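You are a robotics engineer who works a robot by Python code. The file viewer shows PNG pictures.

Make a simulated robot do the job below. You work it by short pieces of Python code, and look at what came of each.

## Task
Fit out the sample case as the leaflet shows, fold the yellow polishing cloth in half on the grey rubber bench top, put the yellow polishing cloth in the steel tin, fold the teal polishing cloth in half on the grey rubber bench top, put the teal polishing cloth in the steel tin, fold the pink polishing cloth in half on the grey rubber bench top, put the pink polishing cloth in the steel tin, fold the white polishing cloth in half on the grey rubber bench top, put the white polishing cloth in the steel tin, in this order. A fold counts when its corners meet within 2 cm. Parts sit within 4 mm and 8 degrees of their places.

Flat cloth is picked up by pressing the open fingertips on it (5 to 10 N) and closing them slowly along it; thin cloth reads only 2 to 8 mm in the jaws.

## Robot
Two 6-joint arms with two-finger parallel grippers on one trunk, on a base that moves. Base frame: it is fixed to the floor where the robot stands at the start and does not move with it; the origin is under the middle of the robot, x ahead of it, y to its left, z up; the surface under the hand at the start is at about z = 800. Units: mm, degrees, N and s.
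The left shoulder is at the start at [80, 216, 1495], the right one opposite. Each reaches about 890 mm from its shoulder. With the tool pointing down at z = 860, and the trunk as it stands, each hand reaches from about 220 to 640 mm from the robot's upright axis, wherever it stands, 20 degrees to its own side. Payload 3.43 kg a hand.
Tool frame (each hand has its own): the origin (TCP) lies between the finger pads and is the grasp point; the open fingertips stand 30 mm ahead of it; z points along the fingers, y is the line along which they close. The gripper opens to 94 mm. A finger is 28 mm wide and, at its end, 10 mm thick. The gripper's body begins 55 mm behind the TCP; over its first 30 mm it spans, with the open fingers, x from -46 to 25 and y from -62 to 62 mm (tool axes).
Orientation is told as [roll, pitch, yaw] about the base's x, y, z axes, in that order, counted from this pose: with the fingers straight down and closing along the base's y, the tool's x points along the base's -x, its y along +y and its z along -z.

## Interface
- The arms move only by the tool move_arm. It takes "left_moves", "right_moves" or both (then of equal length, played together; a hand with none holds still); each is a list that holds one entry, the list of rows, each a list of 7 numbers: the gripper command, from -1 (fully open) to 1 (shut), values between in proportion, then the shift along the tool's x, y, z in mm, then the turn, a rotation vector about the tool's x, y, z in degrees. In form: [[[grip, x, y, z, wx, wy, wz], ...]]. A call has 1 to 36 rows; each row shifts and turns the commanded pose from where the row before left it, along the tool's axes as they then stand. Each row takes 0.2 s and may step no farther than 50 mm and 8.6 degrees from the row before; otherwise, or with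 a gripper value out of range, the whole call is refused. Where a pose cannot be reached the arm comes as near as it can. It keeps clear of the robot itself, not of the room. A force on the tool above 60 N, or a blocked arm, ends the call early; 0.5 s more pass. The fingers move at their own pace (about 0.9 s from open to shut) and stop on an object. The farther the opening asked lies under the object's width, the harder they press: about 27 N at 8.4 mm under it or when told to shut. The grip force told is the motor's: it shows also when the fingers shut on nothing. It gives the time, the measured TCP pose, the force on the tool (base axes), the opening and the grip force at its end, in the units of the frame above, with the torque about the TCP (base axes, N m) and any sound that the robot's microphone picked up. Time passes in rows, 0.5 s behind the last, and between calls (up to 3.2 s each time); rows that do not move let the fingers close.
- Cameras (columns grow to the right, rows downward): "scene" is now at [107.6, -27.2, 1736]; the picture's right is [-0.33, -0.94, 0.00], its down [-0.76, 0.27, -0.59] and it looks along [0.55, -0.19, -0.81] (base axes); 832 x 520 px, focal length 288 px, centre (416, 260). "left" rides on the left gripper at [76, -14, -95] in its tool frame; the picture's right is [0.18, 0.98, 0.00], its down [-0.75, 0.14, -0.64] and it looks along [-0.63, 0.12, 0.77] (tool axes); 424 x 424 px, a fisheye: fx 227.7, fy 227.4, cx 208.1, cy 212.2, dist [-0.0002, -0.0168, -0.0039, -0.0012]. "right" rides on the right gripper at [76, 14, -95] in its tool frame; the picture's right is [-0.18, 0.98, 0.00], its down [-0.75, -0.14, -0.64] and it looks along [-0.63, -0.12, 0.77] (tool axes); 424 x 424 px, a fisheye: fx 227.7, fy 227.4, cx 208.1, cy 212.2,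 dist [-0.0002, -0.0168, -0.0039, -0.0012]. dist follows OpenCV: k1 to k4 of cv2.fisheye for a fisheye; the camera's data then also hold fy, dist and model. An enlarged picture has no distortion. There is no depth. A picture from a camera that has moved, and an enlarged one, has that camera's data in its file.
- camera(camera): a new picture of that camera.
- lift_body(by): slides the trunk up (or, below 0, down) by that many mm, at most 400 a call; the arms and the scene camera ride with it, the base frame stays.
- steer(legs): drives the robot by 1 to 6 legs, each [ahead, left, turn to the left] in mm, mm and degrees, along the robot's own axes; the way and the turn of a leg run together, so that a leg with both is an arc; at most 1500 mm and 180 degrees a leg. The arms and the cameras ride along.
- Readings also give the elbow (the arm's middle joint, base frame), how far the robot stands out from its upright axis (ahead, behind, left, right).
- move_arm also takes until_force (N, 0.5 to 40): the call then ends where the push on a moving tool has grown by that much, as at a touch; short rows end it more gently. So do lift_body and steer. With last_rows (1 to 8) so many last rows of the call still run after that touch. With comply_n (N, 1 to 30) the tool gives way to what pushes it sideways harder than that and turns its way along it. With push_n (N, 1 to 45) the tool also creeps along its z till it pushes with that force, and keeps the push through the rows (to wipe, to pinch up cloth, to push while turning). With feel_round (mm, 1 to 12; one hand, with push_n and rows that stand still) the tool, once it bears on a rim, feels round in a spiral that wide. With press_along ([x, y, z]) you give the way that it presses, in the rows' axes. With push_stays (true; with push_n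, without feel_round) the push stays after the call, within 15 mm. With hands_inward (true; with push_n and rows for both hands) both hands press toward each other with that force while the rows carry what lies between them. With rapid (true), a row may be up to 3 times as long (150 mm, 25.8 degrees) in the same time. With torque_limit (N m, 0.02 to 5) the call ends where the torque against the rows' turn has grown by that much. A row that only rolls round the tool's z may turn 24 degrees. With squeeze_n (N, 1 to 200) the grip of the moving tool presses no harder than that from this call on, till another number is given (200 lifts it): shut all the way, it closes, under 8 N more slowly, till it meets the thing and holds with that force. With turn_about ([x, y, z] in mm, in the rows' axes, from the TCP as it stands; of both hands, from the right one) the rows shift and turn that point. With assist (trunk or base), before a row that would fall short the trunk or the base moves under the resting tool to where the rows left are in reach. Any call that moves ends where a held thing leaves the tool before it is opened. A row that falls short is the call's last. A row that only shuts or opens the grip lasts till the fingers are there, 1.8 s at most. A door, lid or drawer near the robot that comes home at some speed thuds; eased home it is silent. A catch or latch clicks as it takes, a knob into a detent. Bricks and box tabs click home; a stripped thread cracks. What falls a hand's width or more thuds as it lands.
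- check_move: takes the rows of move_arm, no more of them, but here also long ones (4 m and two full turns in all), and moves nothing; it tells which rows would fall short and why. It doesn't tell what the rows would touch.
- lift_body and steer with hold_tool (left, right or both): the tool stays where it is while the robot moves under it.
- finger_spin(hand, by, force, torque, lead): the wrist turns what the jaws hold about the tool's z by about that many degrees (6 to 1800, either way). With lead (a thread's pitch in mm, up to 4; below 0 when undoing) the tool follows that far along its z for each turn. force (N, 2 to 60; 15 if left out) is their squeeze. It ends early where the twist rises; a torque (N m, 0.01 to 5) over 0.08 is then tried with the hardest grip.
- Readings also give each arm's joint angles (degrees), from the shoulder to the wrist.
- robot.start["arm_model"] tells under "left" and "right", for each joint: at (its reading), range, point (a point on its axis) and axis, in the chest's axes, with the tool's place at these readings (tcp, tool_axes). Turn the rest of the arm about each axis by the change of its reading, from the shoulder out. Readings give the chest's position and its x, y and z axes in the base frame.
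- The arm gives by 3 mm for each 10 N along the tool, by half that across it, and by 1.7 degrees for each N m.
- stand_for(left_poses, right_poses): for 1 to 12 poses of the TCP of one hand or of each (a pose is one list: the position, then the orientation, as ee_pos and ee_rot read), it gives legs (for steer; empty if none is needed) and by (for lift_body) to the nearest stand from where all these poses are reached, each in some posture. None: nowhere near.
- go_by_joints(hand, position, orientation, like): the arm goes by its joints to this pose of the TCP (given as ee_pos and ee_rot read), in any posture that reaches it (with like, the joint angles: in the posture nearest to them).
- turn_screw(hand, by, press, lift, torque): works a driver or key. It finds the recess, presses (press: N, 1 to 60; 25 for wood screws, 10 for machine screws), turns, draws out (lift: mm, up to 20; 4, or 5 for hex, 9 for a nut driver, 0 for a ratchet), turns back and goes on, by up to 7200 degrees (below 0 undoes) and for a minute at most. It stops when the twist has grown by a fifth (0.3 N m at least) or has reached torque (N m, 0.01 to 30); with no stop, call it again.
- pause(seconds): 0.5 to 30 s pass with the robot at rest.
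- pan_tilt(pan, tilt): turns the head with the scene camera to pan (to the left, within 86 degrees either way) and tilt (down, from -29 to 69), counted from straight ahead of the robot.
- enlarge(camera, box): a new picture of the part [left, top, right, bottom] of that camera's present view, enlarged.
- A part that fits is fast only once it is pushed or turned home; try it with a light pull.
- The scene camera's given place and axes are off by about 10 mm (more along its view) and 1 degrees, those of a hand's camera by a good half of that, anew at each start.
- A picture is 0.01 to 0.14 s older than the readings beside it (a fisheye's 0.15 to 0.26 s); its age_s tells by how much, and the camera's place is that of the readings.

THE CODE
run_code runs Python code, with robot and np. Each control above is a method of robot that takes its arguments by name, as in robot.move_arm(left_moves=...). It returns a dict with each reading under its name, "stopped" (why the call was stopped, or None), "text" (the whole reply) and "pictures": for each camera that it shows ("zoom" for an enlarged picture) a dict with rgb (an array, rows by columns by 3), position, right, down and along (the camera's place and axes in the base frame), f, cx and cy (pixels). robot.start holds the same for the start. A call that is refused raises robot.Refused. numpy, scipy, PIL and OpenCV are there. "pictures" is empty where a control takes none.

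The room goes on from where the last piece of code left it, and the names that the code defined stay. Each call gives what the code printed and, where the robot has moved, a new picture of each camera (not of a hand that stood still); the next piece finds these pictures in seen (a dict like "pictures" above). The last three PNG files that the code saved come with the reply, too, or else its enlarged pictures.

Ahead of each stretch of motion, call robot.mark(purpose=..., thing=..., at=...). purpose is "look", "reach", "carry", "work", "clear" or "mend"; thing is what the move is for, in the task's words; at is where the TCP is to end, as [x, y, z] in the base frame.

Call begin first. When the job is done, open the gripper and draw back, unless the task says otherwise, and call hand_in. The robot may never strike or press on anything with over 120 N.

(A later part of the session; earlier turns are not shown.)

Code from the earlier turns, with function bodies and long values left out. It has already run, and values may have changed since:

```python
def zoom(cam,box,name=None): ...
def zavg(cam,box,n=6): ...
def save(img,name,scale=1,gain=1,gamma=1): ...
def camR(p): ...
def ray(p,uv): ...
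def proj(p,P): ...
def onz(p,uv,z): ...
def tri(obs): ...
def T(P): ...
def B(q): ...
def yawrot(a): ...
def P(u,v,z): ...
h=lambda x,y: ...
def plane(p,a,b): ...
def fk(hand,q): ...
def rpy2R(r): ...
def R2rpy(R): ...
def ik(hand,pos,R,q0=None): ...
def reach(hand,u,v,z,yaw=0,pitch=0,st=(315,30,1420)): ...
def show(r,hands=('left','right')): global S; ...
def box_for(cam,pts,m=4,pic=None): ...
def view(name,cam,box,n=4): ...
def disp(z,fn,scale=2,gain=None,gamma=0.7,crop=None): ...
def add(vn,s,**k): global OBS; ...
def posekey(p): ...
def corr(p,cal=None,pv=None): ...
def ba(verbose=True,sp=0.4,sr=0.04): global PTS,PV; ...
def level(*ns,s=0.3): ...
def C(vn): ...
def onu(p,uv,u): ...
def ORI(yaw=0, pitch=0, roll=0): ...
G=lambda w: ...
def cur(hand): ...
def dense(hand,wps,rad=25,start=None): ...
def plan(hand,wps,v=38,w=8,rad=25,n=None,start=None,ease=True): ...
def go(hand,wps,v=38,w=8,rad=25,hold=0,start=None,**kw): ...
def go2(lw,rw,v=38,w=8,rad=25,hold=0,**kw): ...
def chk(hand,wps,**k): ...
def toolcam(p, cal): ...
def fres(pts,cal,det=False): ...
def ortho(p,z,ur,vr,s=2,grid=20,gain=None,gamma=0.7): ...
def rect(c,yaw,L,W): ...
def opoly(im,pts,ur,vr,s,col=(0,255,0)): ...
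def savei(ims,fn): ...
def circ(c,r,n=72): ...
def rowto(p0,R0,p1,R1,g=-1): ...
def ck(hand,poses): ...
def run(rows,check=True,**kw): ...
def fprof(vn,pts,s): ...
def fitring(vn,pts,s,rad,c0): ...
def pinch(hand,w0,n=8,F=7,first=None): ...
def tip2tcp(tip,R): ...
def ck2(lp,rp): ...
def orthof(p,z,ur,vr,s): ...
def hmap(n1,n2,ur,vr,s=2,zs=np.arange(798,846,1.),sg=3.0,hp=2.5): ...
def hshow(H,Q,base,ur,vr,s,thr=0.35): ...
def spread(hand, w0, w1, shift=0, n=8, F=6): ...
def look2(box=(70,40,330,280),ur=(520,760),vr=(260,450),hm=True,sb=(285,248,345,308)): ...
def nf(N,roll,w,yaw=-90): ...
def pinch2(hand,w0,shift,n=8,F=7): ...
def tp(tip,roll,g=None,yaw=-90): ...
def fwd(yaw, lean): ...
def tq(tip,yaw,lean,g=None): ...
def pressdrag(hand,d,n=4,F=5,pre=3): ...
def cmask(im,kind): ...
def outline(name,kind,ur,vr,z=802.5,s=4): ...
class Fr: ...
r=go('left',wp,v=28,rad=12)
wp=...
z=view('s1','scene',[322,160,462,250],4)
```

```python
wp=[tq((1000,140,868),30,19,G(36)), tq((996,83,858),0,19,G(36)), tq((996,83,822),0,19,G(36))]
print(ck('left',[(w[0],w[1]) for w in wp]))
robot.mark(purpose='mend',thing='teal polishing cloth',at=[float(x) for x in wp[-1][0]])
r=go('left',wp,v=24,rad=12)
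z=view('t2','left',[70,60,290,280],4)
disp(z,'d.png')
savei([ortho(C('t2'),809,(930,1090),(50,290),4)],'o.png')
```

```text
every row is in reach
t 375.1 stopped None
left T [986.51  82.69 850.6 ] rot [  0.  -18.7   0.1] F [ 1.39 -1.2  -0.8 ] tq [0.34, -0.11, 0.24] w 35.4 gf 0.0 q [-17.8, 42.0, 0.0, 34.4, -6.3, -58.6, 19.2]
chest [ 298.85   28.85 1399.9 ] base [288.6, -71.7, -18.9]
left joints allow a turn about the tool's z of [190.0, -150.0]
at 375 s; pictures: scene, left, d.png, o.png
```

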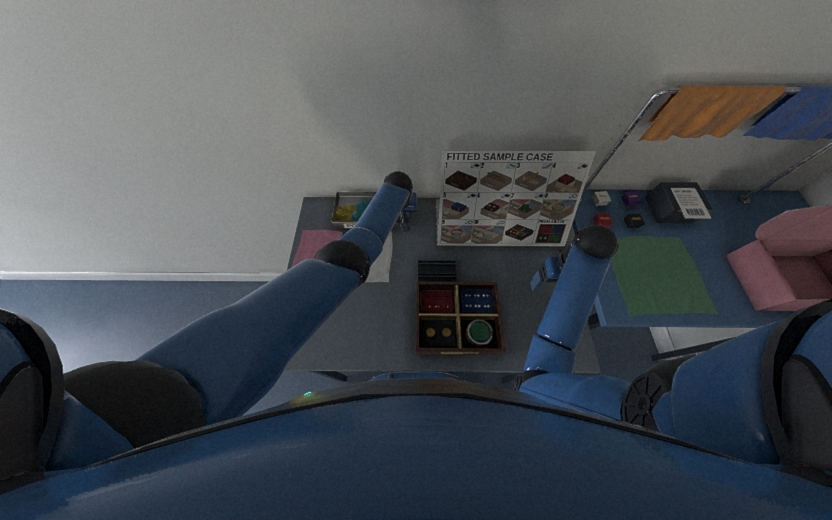

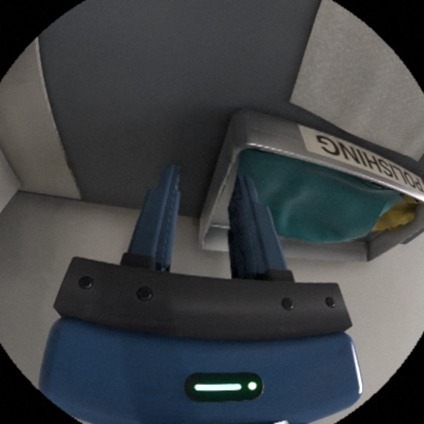

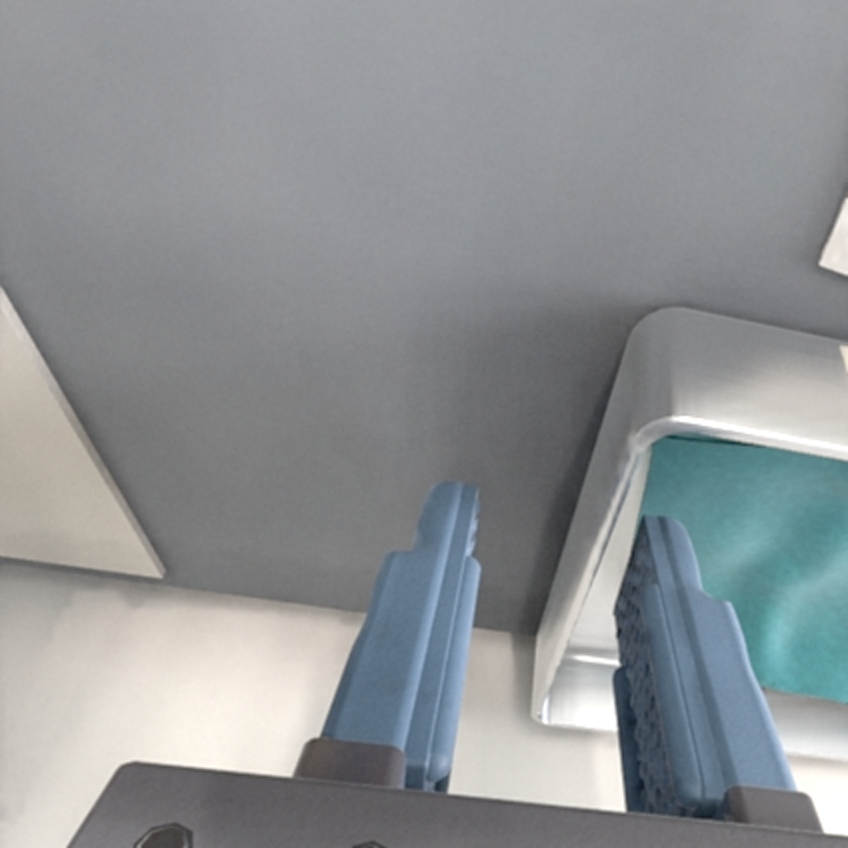

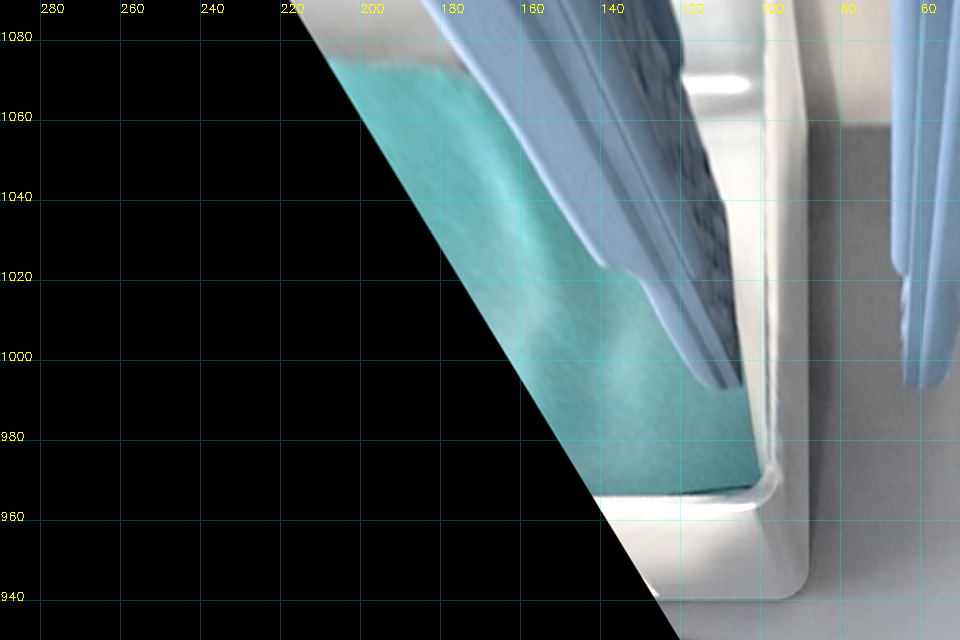

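```python
r=pressdrag('left',[-4,15,0],n=6,F=4,pre=4)
z=view('t2','left',[170,80,410,280],4)
disp(z,'d.png')
z=view('s1','scene',[322,185,422,247],4); disp(z,'e.png',scale=1.5)
savei([ortho(C('t2'),808,(930,1090),(50,290),4)],'o.png')
```

```text
t 377.4 stopped None
left T [983.92  96.54 840.3 ] rot [  0.  -19.    0.1] F [ 1.5  -0.62  4.5 ] tq [0.39, -0.14, 0.05] w 35.3 gf 0.1 q [-16.5, 41.2, 0.0, 33.9, -6.0, -56.9, 17.9]
chest [ 297.6   28.5 1399.9] base [288.6, -71.7, -18.9]
left joints allow a turn about the tool's z of [190.0, -150.0]
at 377 s; pictures: scene, left, d.png, e.png, o.png
```

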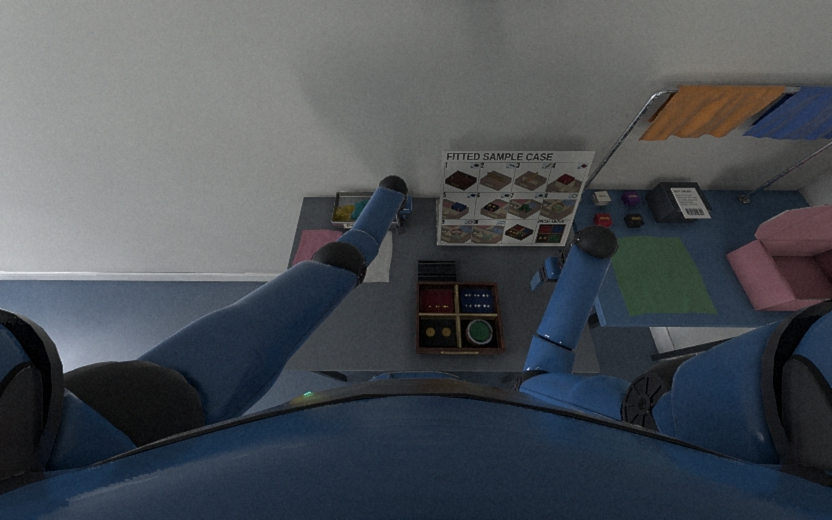

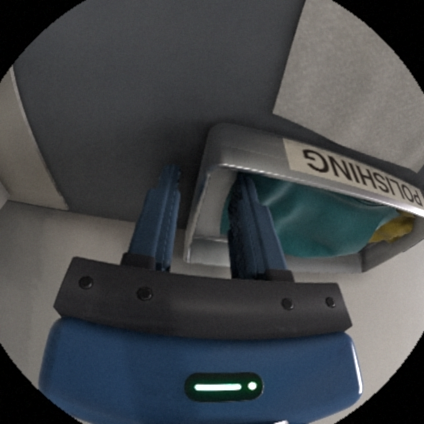

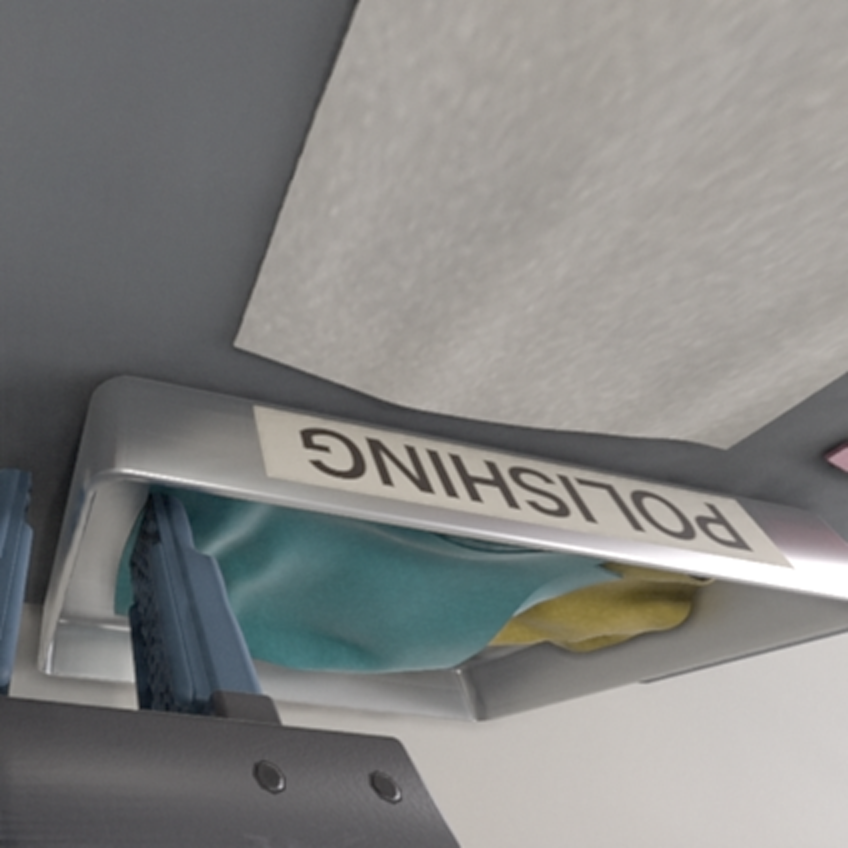

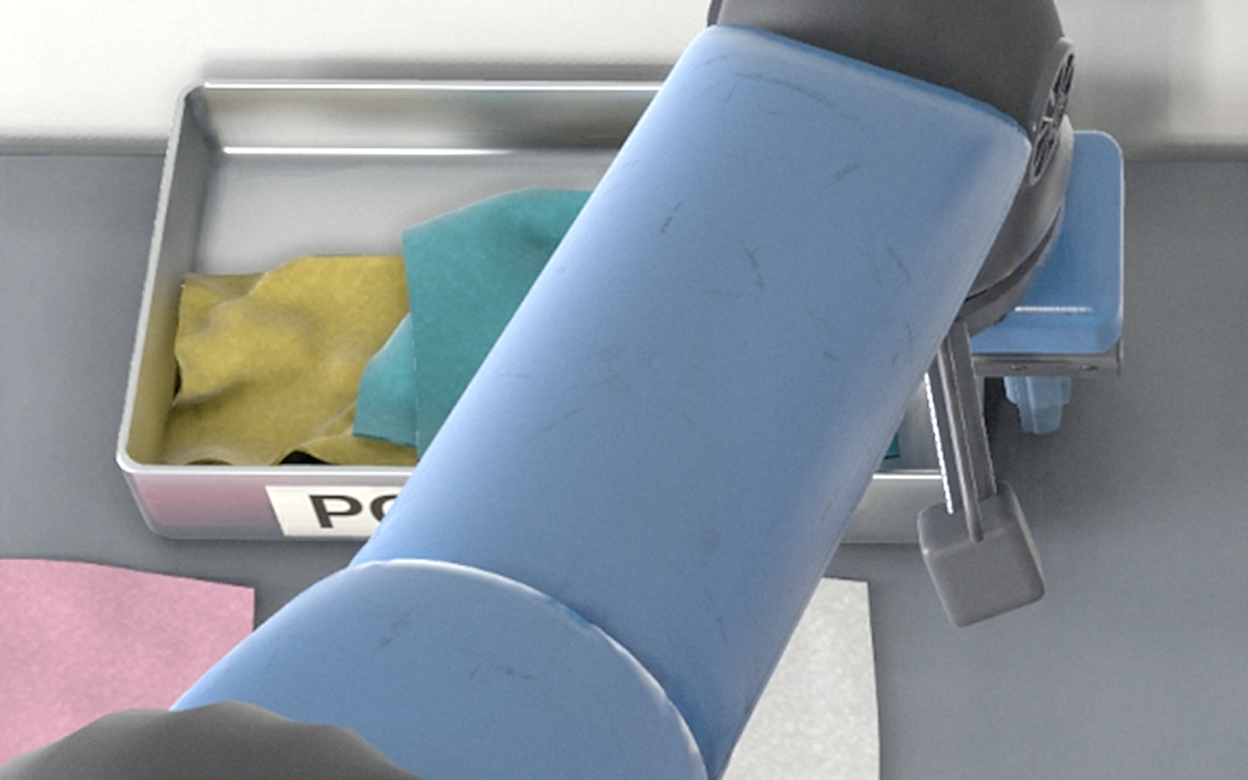

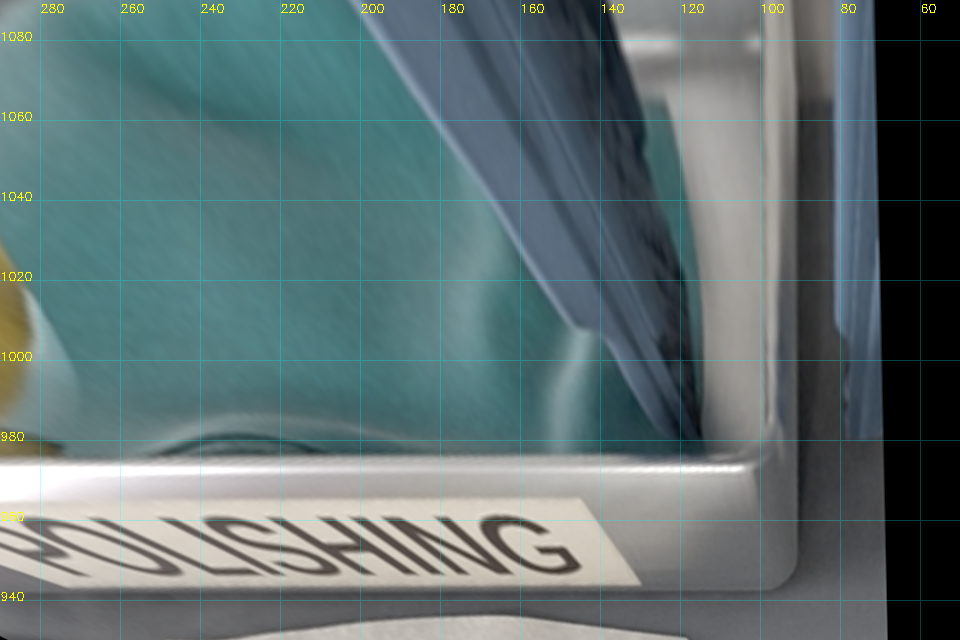

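```python
from scipy.spatial.transform import Rotation as Rot
Uax=B([1,0,0])-B([0,0,0]); Vax=B([0,1,0])-B([0,0,0])
def tqr(tip,yaw,lean,roll,g=None):
    R=Rot.from_rotvec(np.radians(roll)*Uax).as_matrix()@fwd(yaw,lean)
    return (tip2tcp(tip,R),R,g)
print(tq((996,83,822),0,19,G(36)), tqr((996,83,822),0,19,0,G(36)))
wp=[tqr((993,97,850),0,19,0,G(36)), tqr((994,130,858),0,17,2,G(72)), tqr((994,169,852),0,15,3.7,G(72)), tqr((994,169,838),0,15,3.7,G(72))]
print(ck('left',[(w[0],w[1]) for w in wp]))
```

```text
(array([986.23,  83.  , 850.37]), array([[-0.89,  0.34,  0.31],
       [ 0.32,  0.94, -0.11],
       [-0.33,  0.  , -0.95]]), 0.23404255319148937) (array([986.23,  83.  , 850.37]), array([[-0.89,  0.34,  0.31],
       [ 0.32,  0.94, -0.11],
       [-0.33,  0.  , -0.95]]), 0.23404255319148937)
every row is in reach
at 377 s; pictures: scene
```

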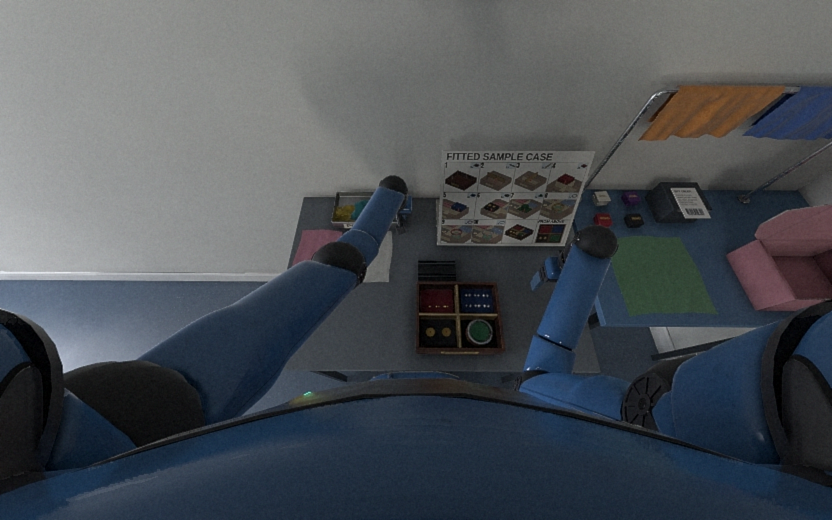

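```python
wp=[tqr((993,97,852),0,19,0,G(36)), tqr((994,130,860),0,17,2,G(72)), tqr((994,169,852),0,15,3.7,G(72))]
robot.mark(purpose='mend',thing='teal polishing cloth',at=[float(x) for x in wp[-1][0]])
r=go('left',wp,v=24,rad=10)
z=view('t2','left',[90,70,330,290],4)
disp(z,'d.png')
z=view('s1','scene',[332,185,412,235],4); disp(z,'e.png',scale=1.5)
savei([ortho(C('t2'),808,(930,1090),(70,290),4)],'o.png')
```

```text
t 378.9 stopped None
left T [984.64 168.53 877.4 ] rot [  3.3 -15.2  -0.9] F [ 0.75  0.27 -1.1 ] tq [-0.02, -0.02, 0.0] w 72.4 gf 0.1 q [-10.2, 37.4, 0.0, 48.6, -5.7, -71.5, 9.7]
chest [ 298.6    28.97 1399.9 ] base [288.6, -71.6, -18.9]
left joints allow a turn about the tool's z of [180.0, -160.0]
at 379 s; pictures: scene, left, d.png, e.png, o.png
```

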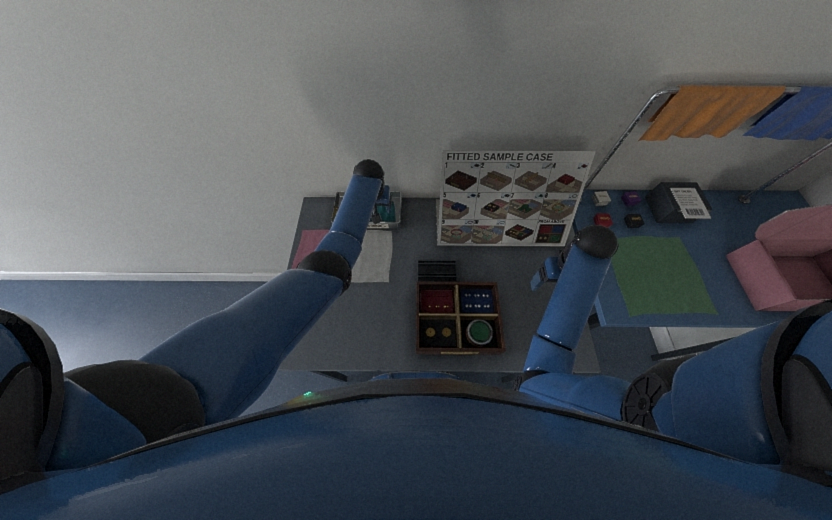

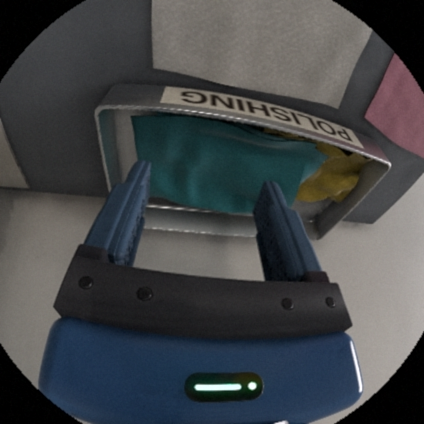

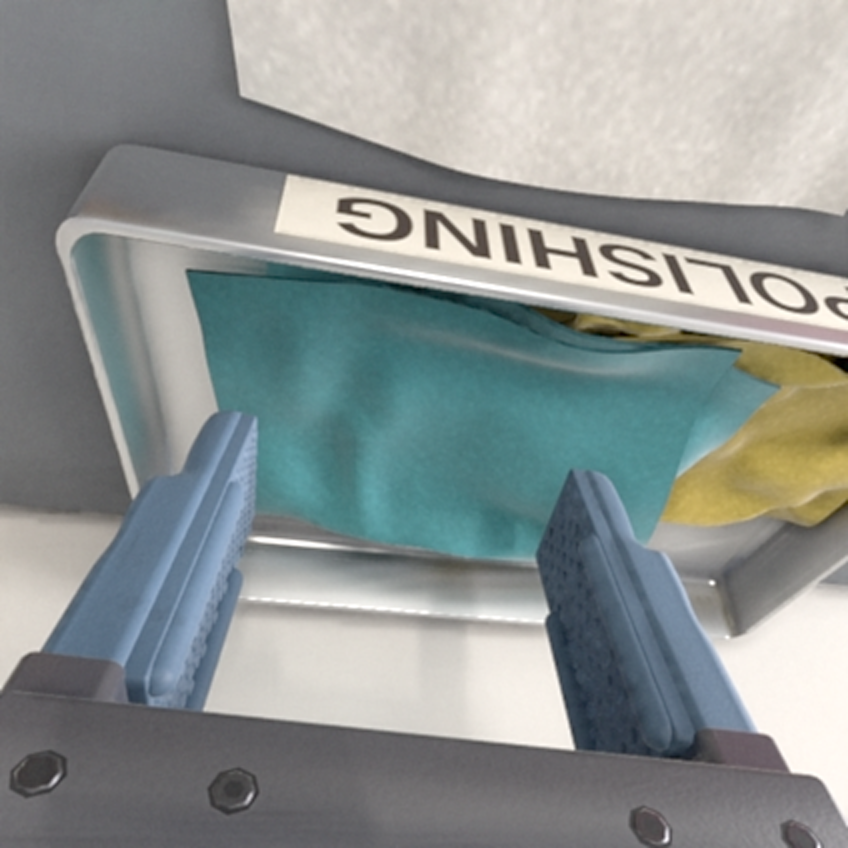

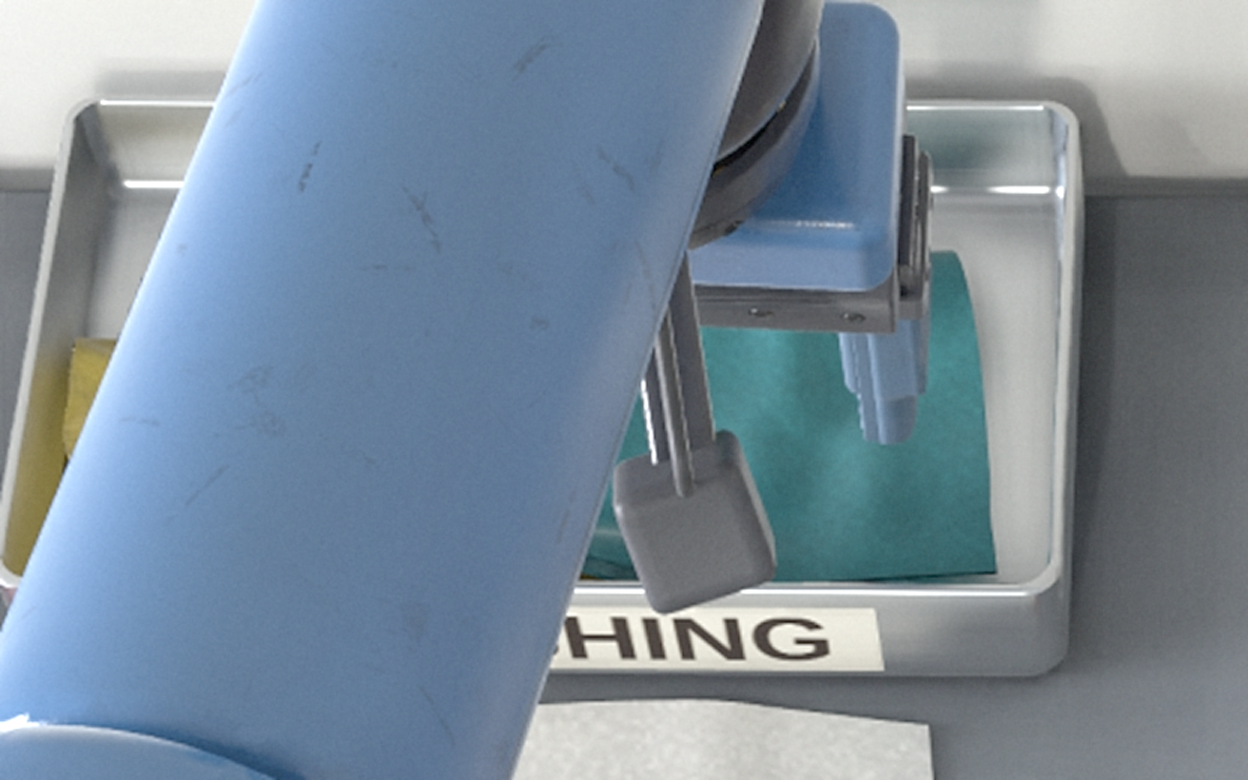

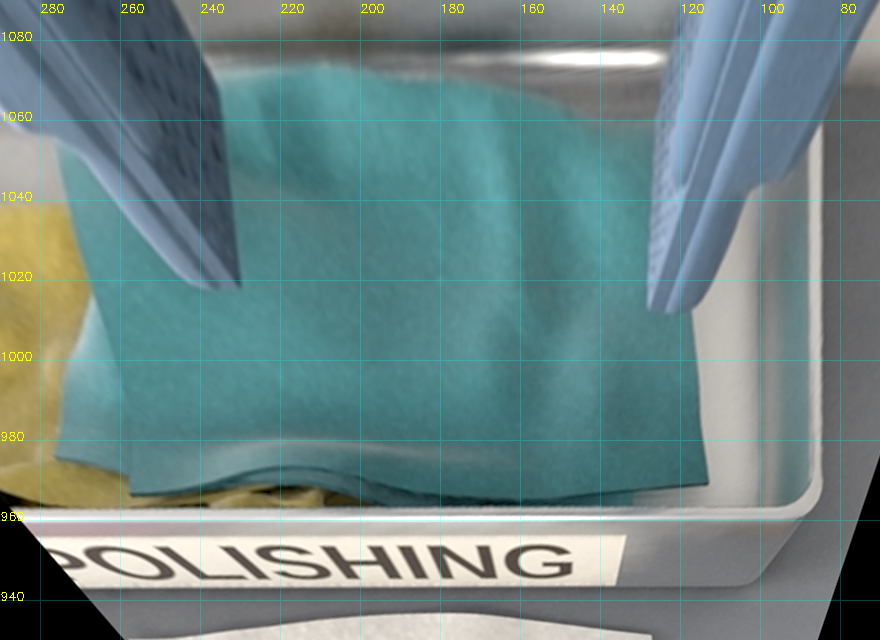

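```python
lift=[tq((1008,165,830),0,19),tq((1005,190,880),0,20),tq((1000,222,922),0,22),tq((985,240,946),0,24),tq((900,270,946),0,24),tq((760,310,930),0,21),tq((667,335,908),0,19),tq((667,320,880),0,19),tq((667,285,845),0,19),tq((667,250,820),0,19),tq((667,228,811),0,19)]
print(ck('left',[(w[0],w[1]) for w in lift]))
wp=[tq((1004,152,836),0,18,G(29)), tq((1007,148.5,821),0,19,G(29))]
print(ck('left',[(w[0],w[1]) for w in wp]+[tq((1010,162,811),0,19)[:2]]))
```

```text
every row is in reach
every row is in reach
at 379 s; pictures: scene
```

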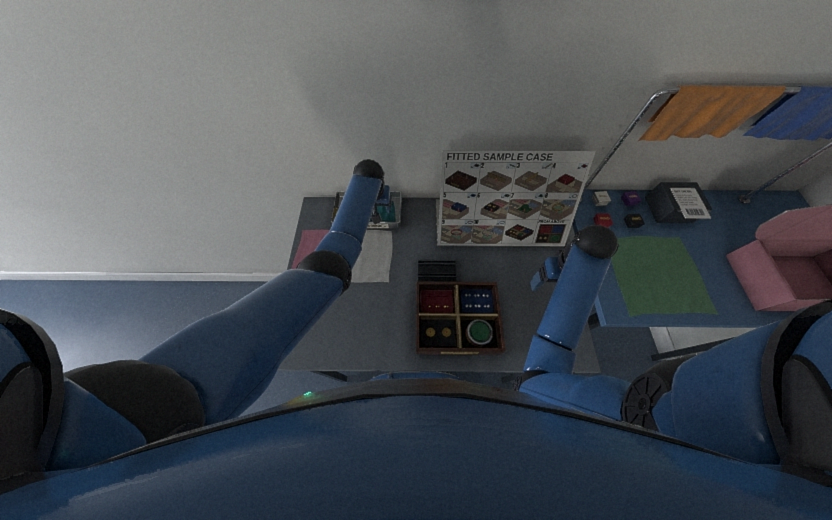

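```python
robot.mark(purpose='mend',thing='teal polishing cloth',at=[float(x) for x in B(wp[-1][0])])
r=go('left',wp,v=20,rad=10)
r=pinch2('left',29,12,n=8,F=7)
z=view('t2','left',[90,70,330,290],4)
disp(z,'d.png')
z=view('s1','scene',[332,185,412,235],4); disp(z,'e.png',scale=1.5)
```

```text
t 380.3 stopped None
left T [997.62 148.35 849.9 ] rot [  0.2 -18.9   0. ] F [ 0.34 -0.94 -1.3 ] tq [0.17, -0.12, 0.08] w 28.6 gf 0.0 q [-11.1, 40.5, 0.0, 37.1, -4.0, -59.0, 11.6]
chest [ 298.44   28.81 1399.9 ] base [288.6, -71.6, -18.9]
left joints allow a turn about the tool's z of [180.0, -160.0]
t 382.9 stopped None
left T [1002.86  159.41  840.9 ] rot [  0.2 -19.2   0.1] F [ 1.47 -2.87  6.4 ] tq [0.23, -0.03, 0.14] w 2.9 gf 17.6 q [-9.9, 43.4, 0.0, 29.7, -3.8, -54.3, 10.6]
chest [ 297.48   28.25 1399.9 ] base [288.6, -71.7, -18.9]
left joints allow a turn about the tool's z of [180.0, -160.0]
at 383 s; pictures: scene, left, d.png, e.png
```

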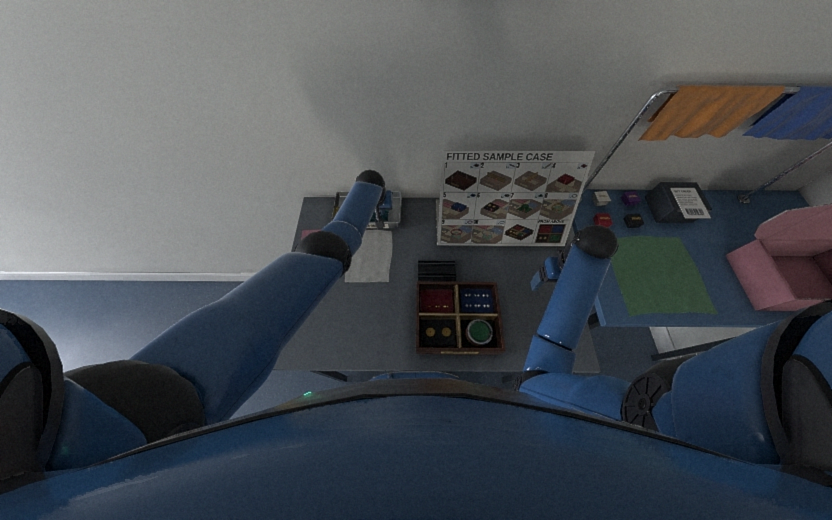

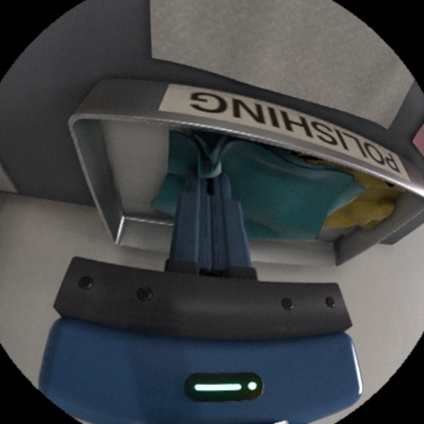

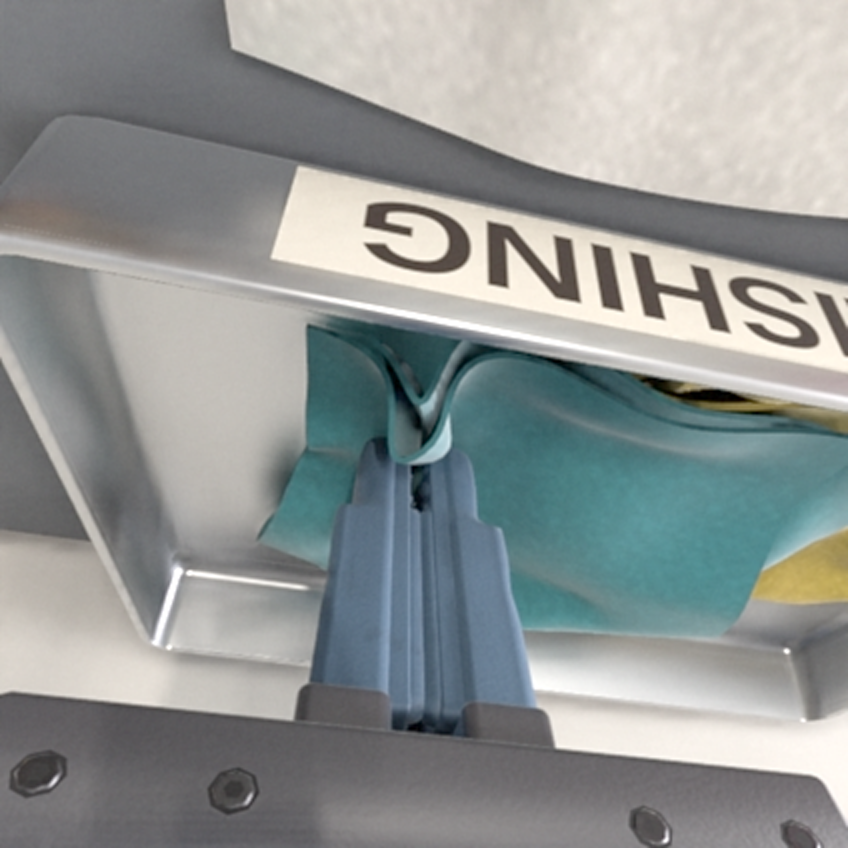

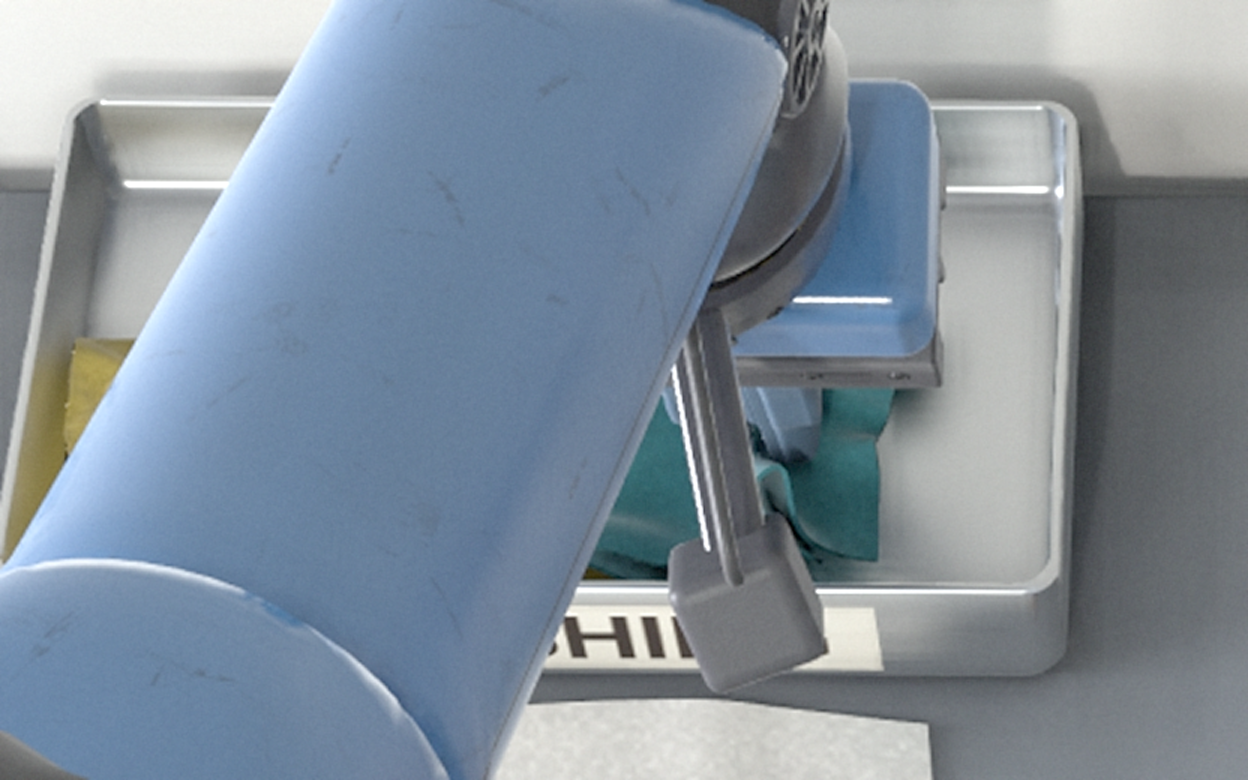

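```python
wp=[tq((1012,163,830),0,19),tq((1010,180,868),0,20),tq((1006,205,900),0,21)]
robot.mark(purpose='mend',thing='teal polishing cloth',at=[float(x) for x in B(wp[-1][0])])
r=go('left',wp,v=13,rad=20)
z=view('t2','left',[90,50,350,310],4)
disp(z,'d.png')
z=view('s1','scene',[322,170,422,232],4); disp(z,'e.png',scale=1.5)
```

```text
t 385.0 stopped None
left T [995.25 206.34 923.9 ] rot [  0.3 -20.3  -0.4] F [ 1.03 -0.48 -1.4 ] tq [0.21, 0.15, 0.16] w 2.9 gf 17.4 q [-5.3, 33.6, 0.0, 62.6, -1.6, -75.9, 4.0]
chest [ 298.54   28.85 1399.9 ] base [288.6, -71.6, -18.9]
left joints allow a turn about the tool's z of [170.0, -160.0]
at 385 s; pictures: scene, left, d.png, e.png
```

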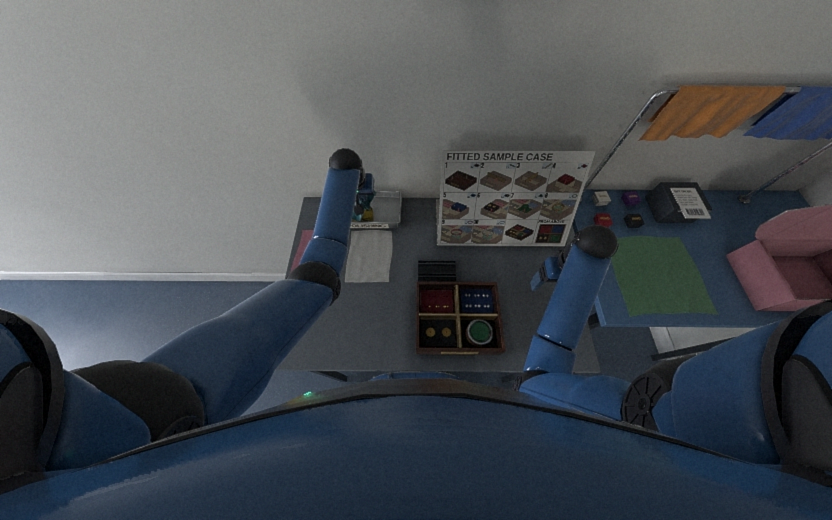

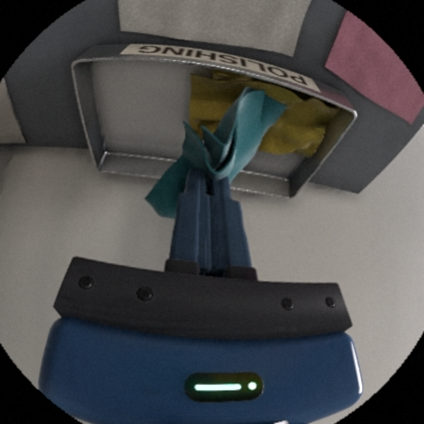

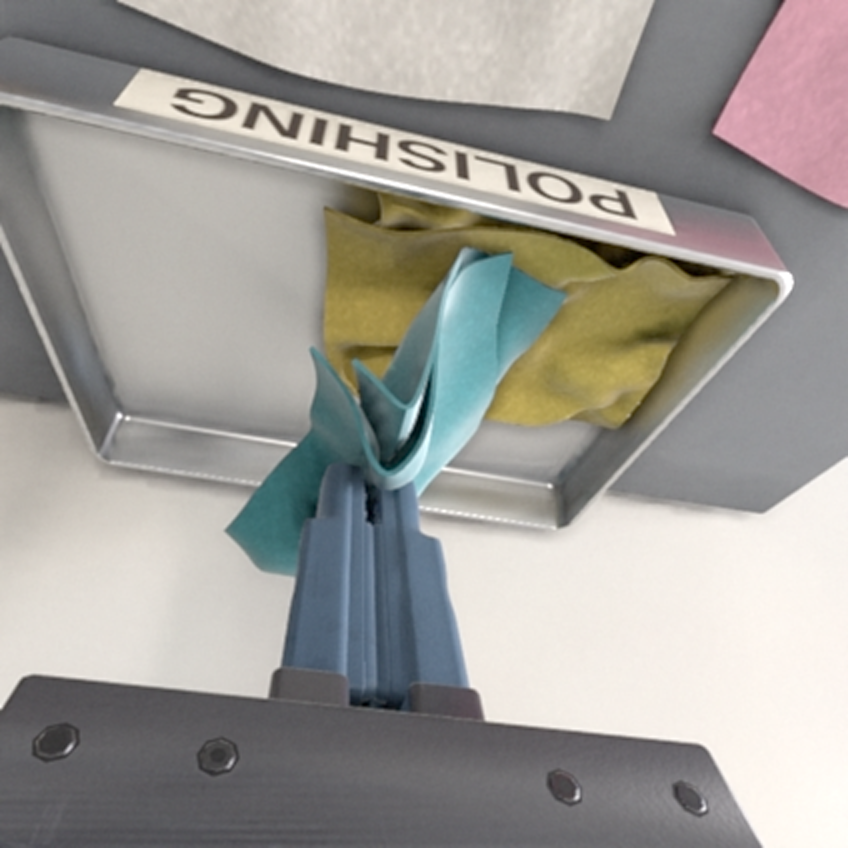

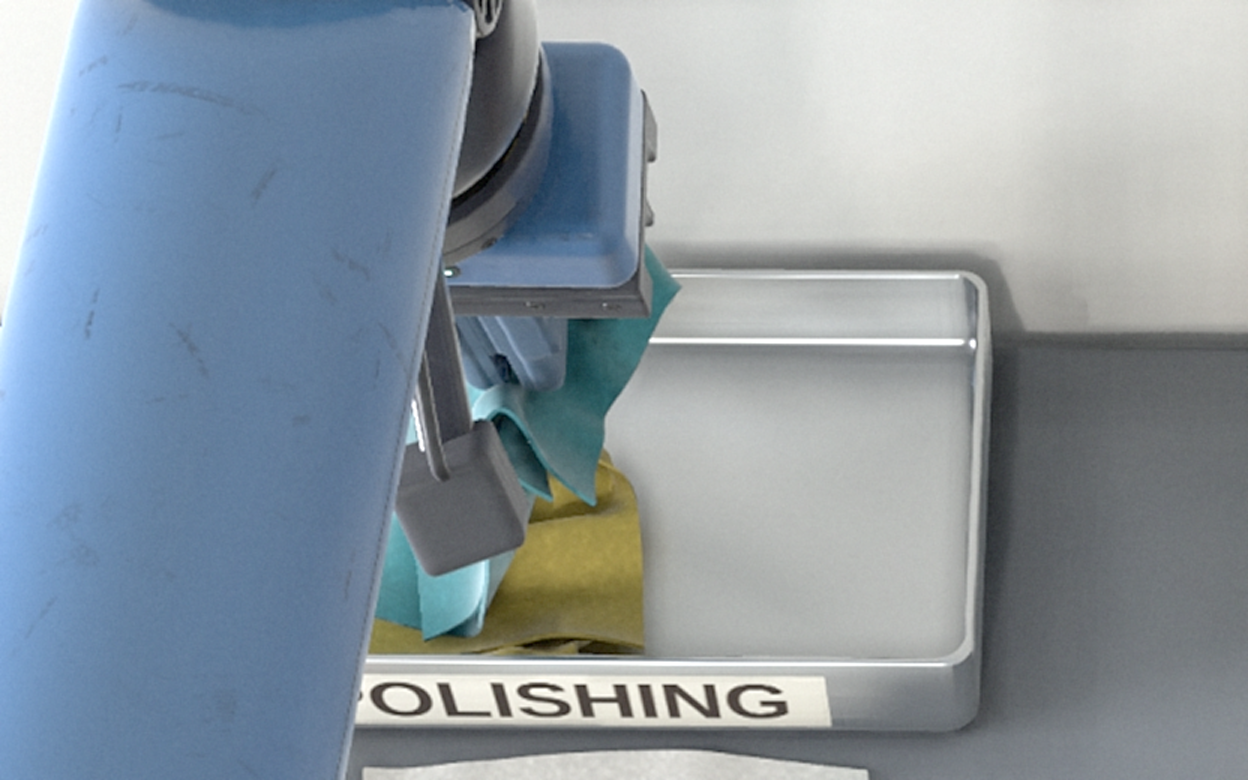

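```python
wp=[tq((1000,225,930),0,22),tq((990,235,953),0,25),tq((900,262,953),0,25),tq((760,305,945),0,23),tq((667,335,928),0,20)]
c=ck('left',[(w[0],w[1]) for w in wp]); print(c)
if 'every row' in c:
    robot.mark(purpose='mend',thing='teal polishing cloth',at=[float(x) for x in B(wp[-1][0])])
    r=go('left',wp,v=20,rad=20)
    z=view('t2','left',[90,50,350,310],4)
    disp(z,'d.png')
    z=view('s1','scene',[262,180,432,360],4); disp(z,'e.png',scale=1.5)
```

```text
every row is in reach
t 389.9 stopped None
left T [655.69 334.64 954.2 ] rot [ -0.1 -20.5   0. ] F [ 2.49 -0.69 -0.2 ] tq [0.34, 0.06, 0.08] w 2.8 gf 18.0 q [21.9, -17.7, 0.0, 133.1, 8.1, -96.4, -20.9]
chest [ 298.48   28.72 1399.9 ] base [288.6, -71.7, -18.9]
left joints allow a turn about the tool's z of [150.0, -190.0]
at 390 s; pictures: scene, left, d.png, e.png
```

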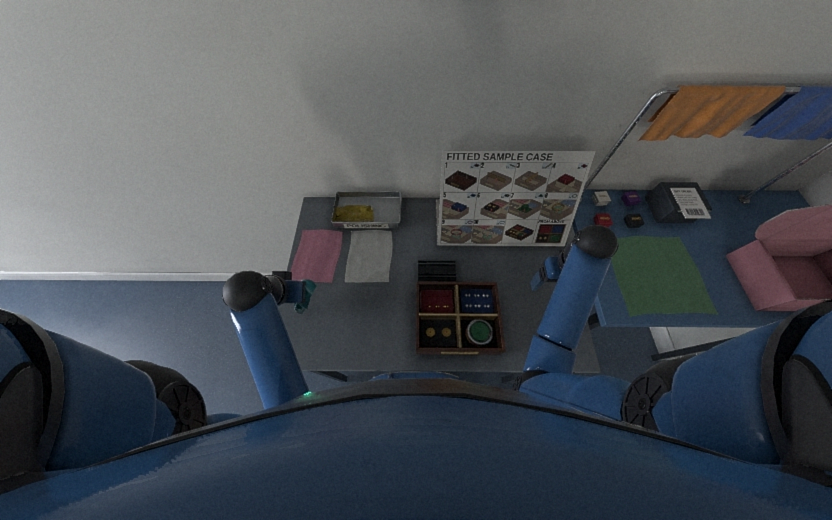

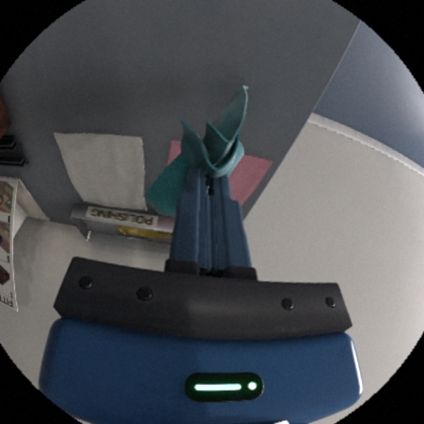

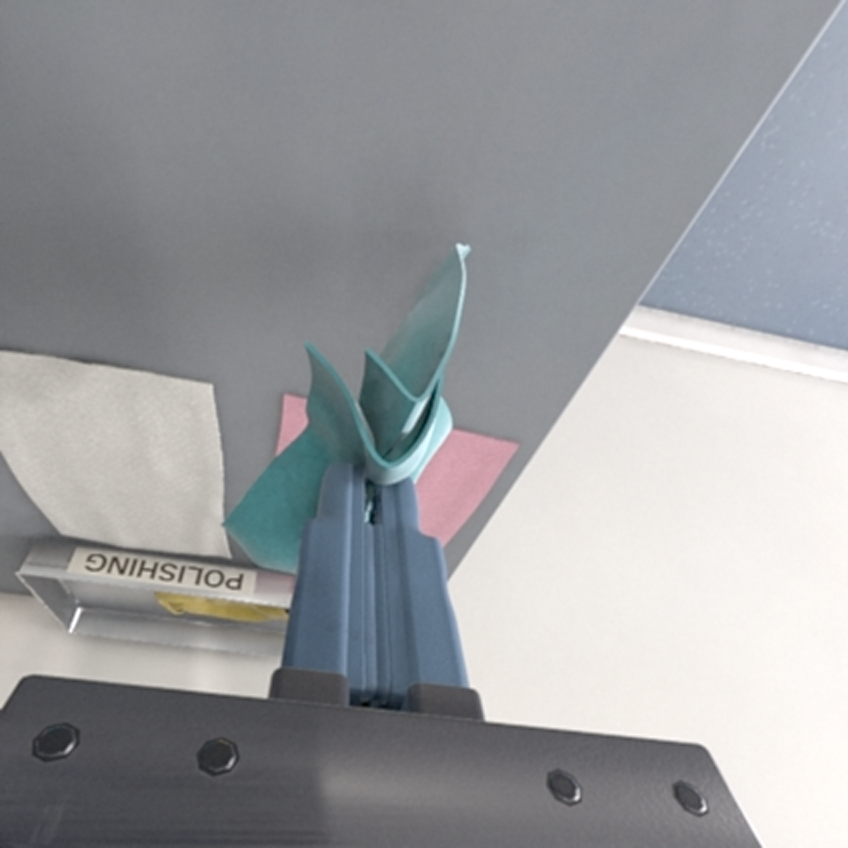

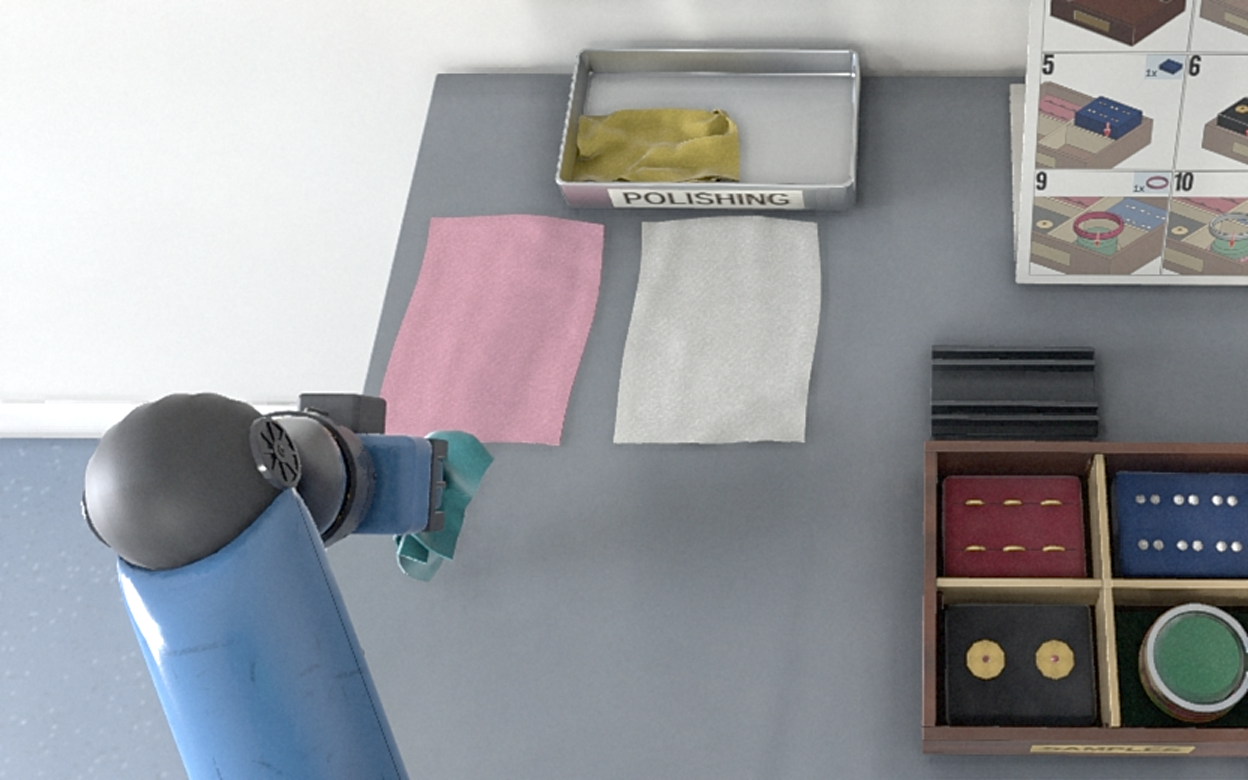

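```python
z=view('s0','scene',[282,186,432,290],6)
for kind,ur_,vr_ in (('pink',(760,950),(270,445)),):
    pass
wp=[tq((667,333,900),0,19),tq((667,316,868),0,19),tq((667,292,840),0,19),tq((667,268,825),0,19)]
robot.mark(purpose='mend',thing='teal polishing cloth',at=[float(x) for x in B(wp[-1][0])])
r=go('left',wp,v=16,rad=20)
z=view('t2','left',[90,50,350,310],4)
disp(z,'d.png')
z=view('s1','scene',[272,260,392,360],4); disp(z,'e.png',scale=1.5)
```

```text
t 392.2 stopped None
left T [656.67 267.63 853.2 ] rot [  0.  -18.9   0. ] F [ 1.73  0.52 -0.1 ] tq [0.09, 0.11, 0.03] w 2.8 gf 17.5 q [4.6, -22.2, 0.0, 118.3, 1.9, -77.2, -5.9]
chest [ 298.44   28.81 1399.9 ] base [288.6, -71.7, -18.9]
left joints allow a turn about the tool's z of [160.0, -170.0]
at 392 s; pictures: scene, left, d.png, e.png
```

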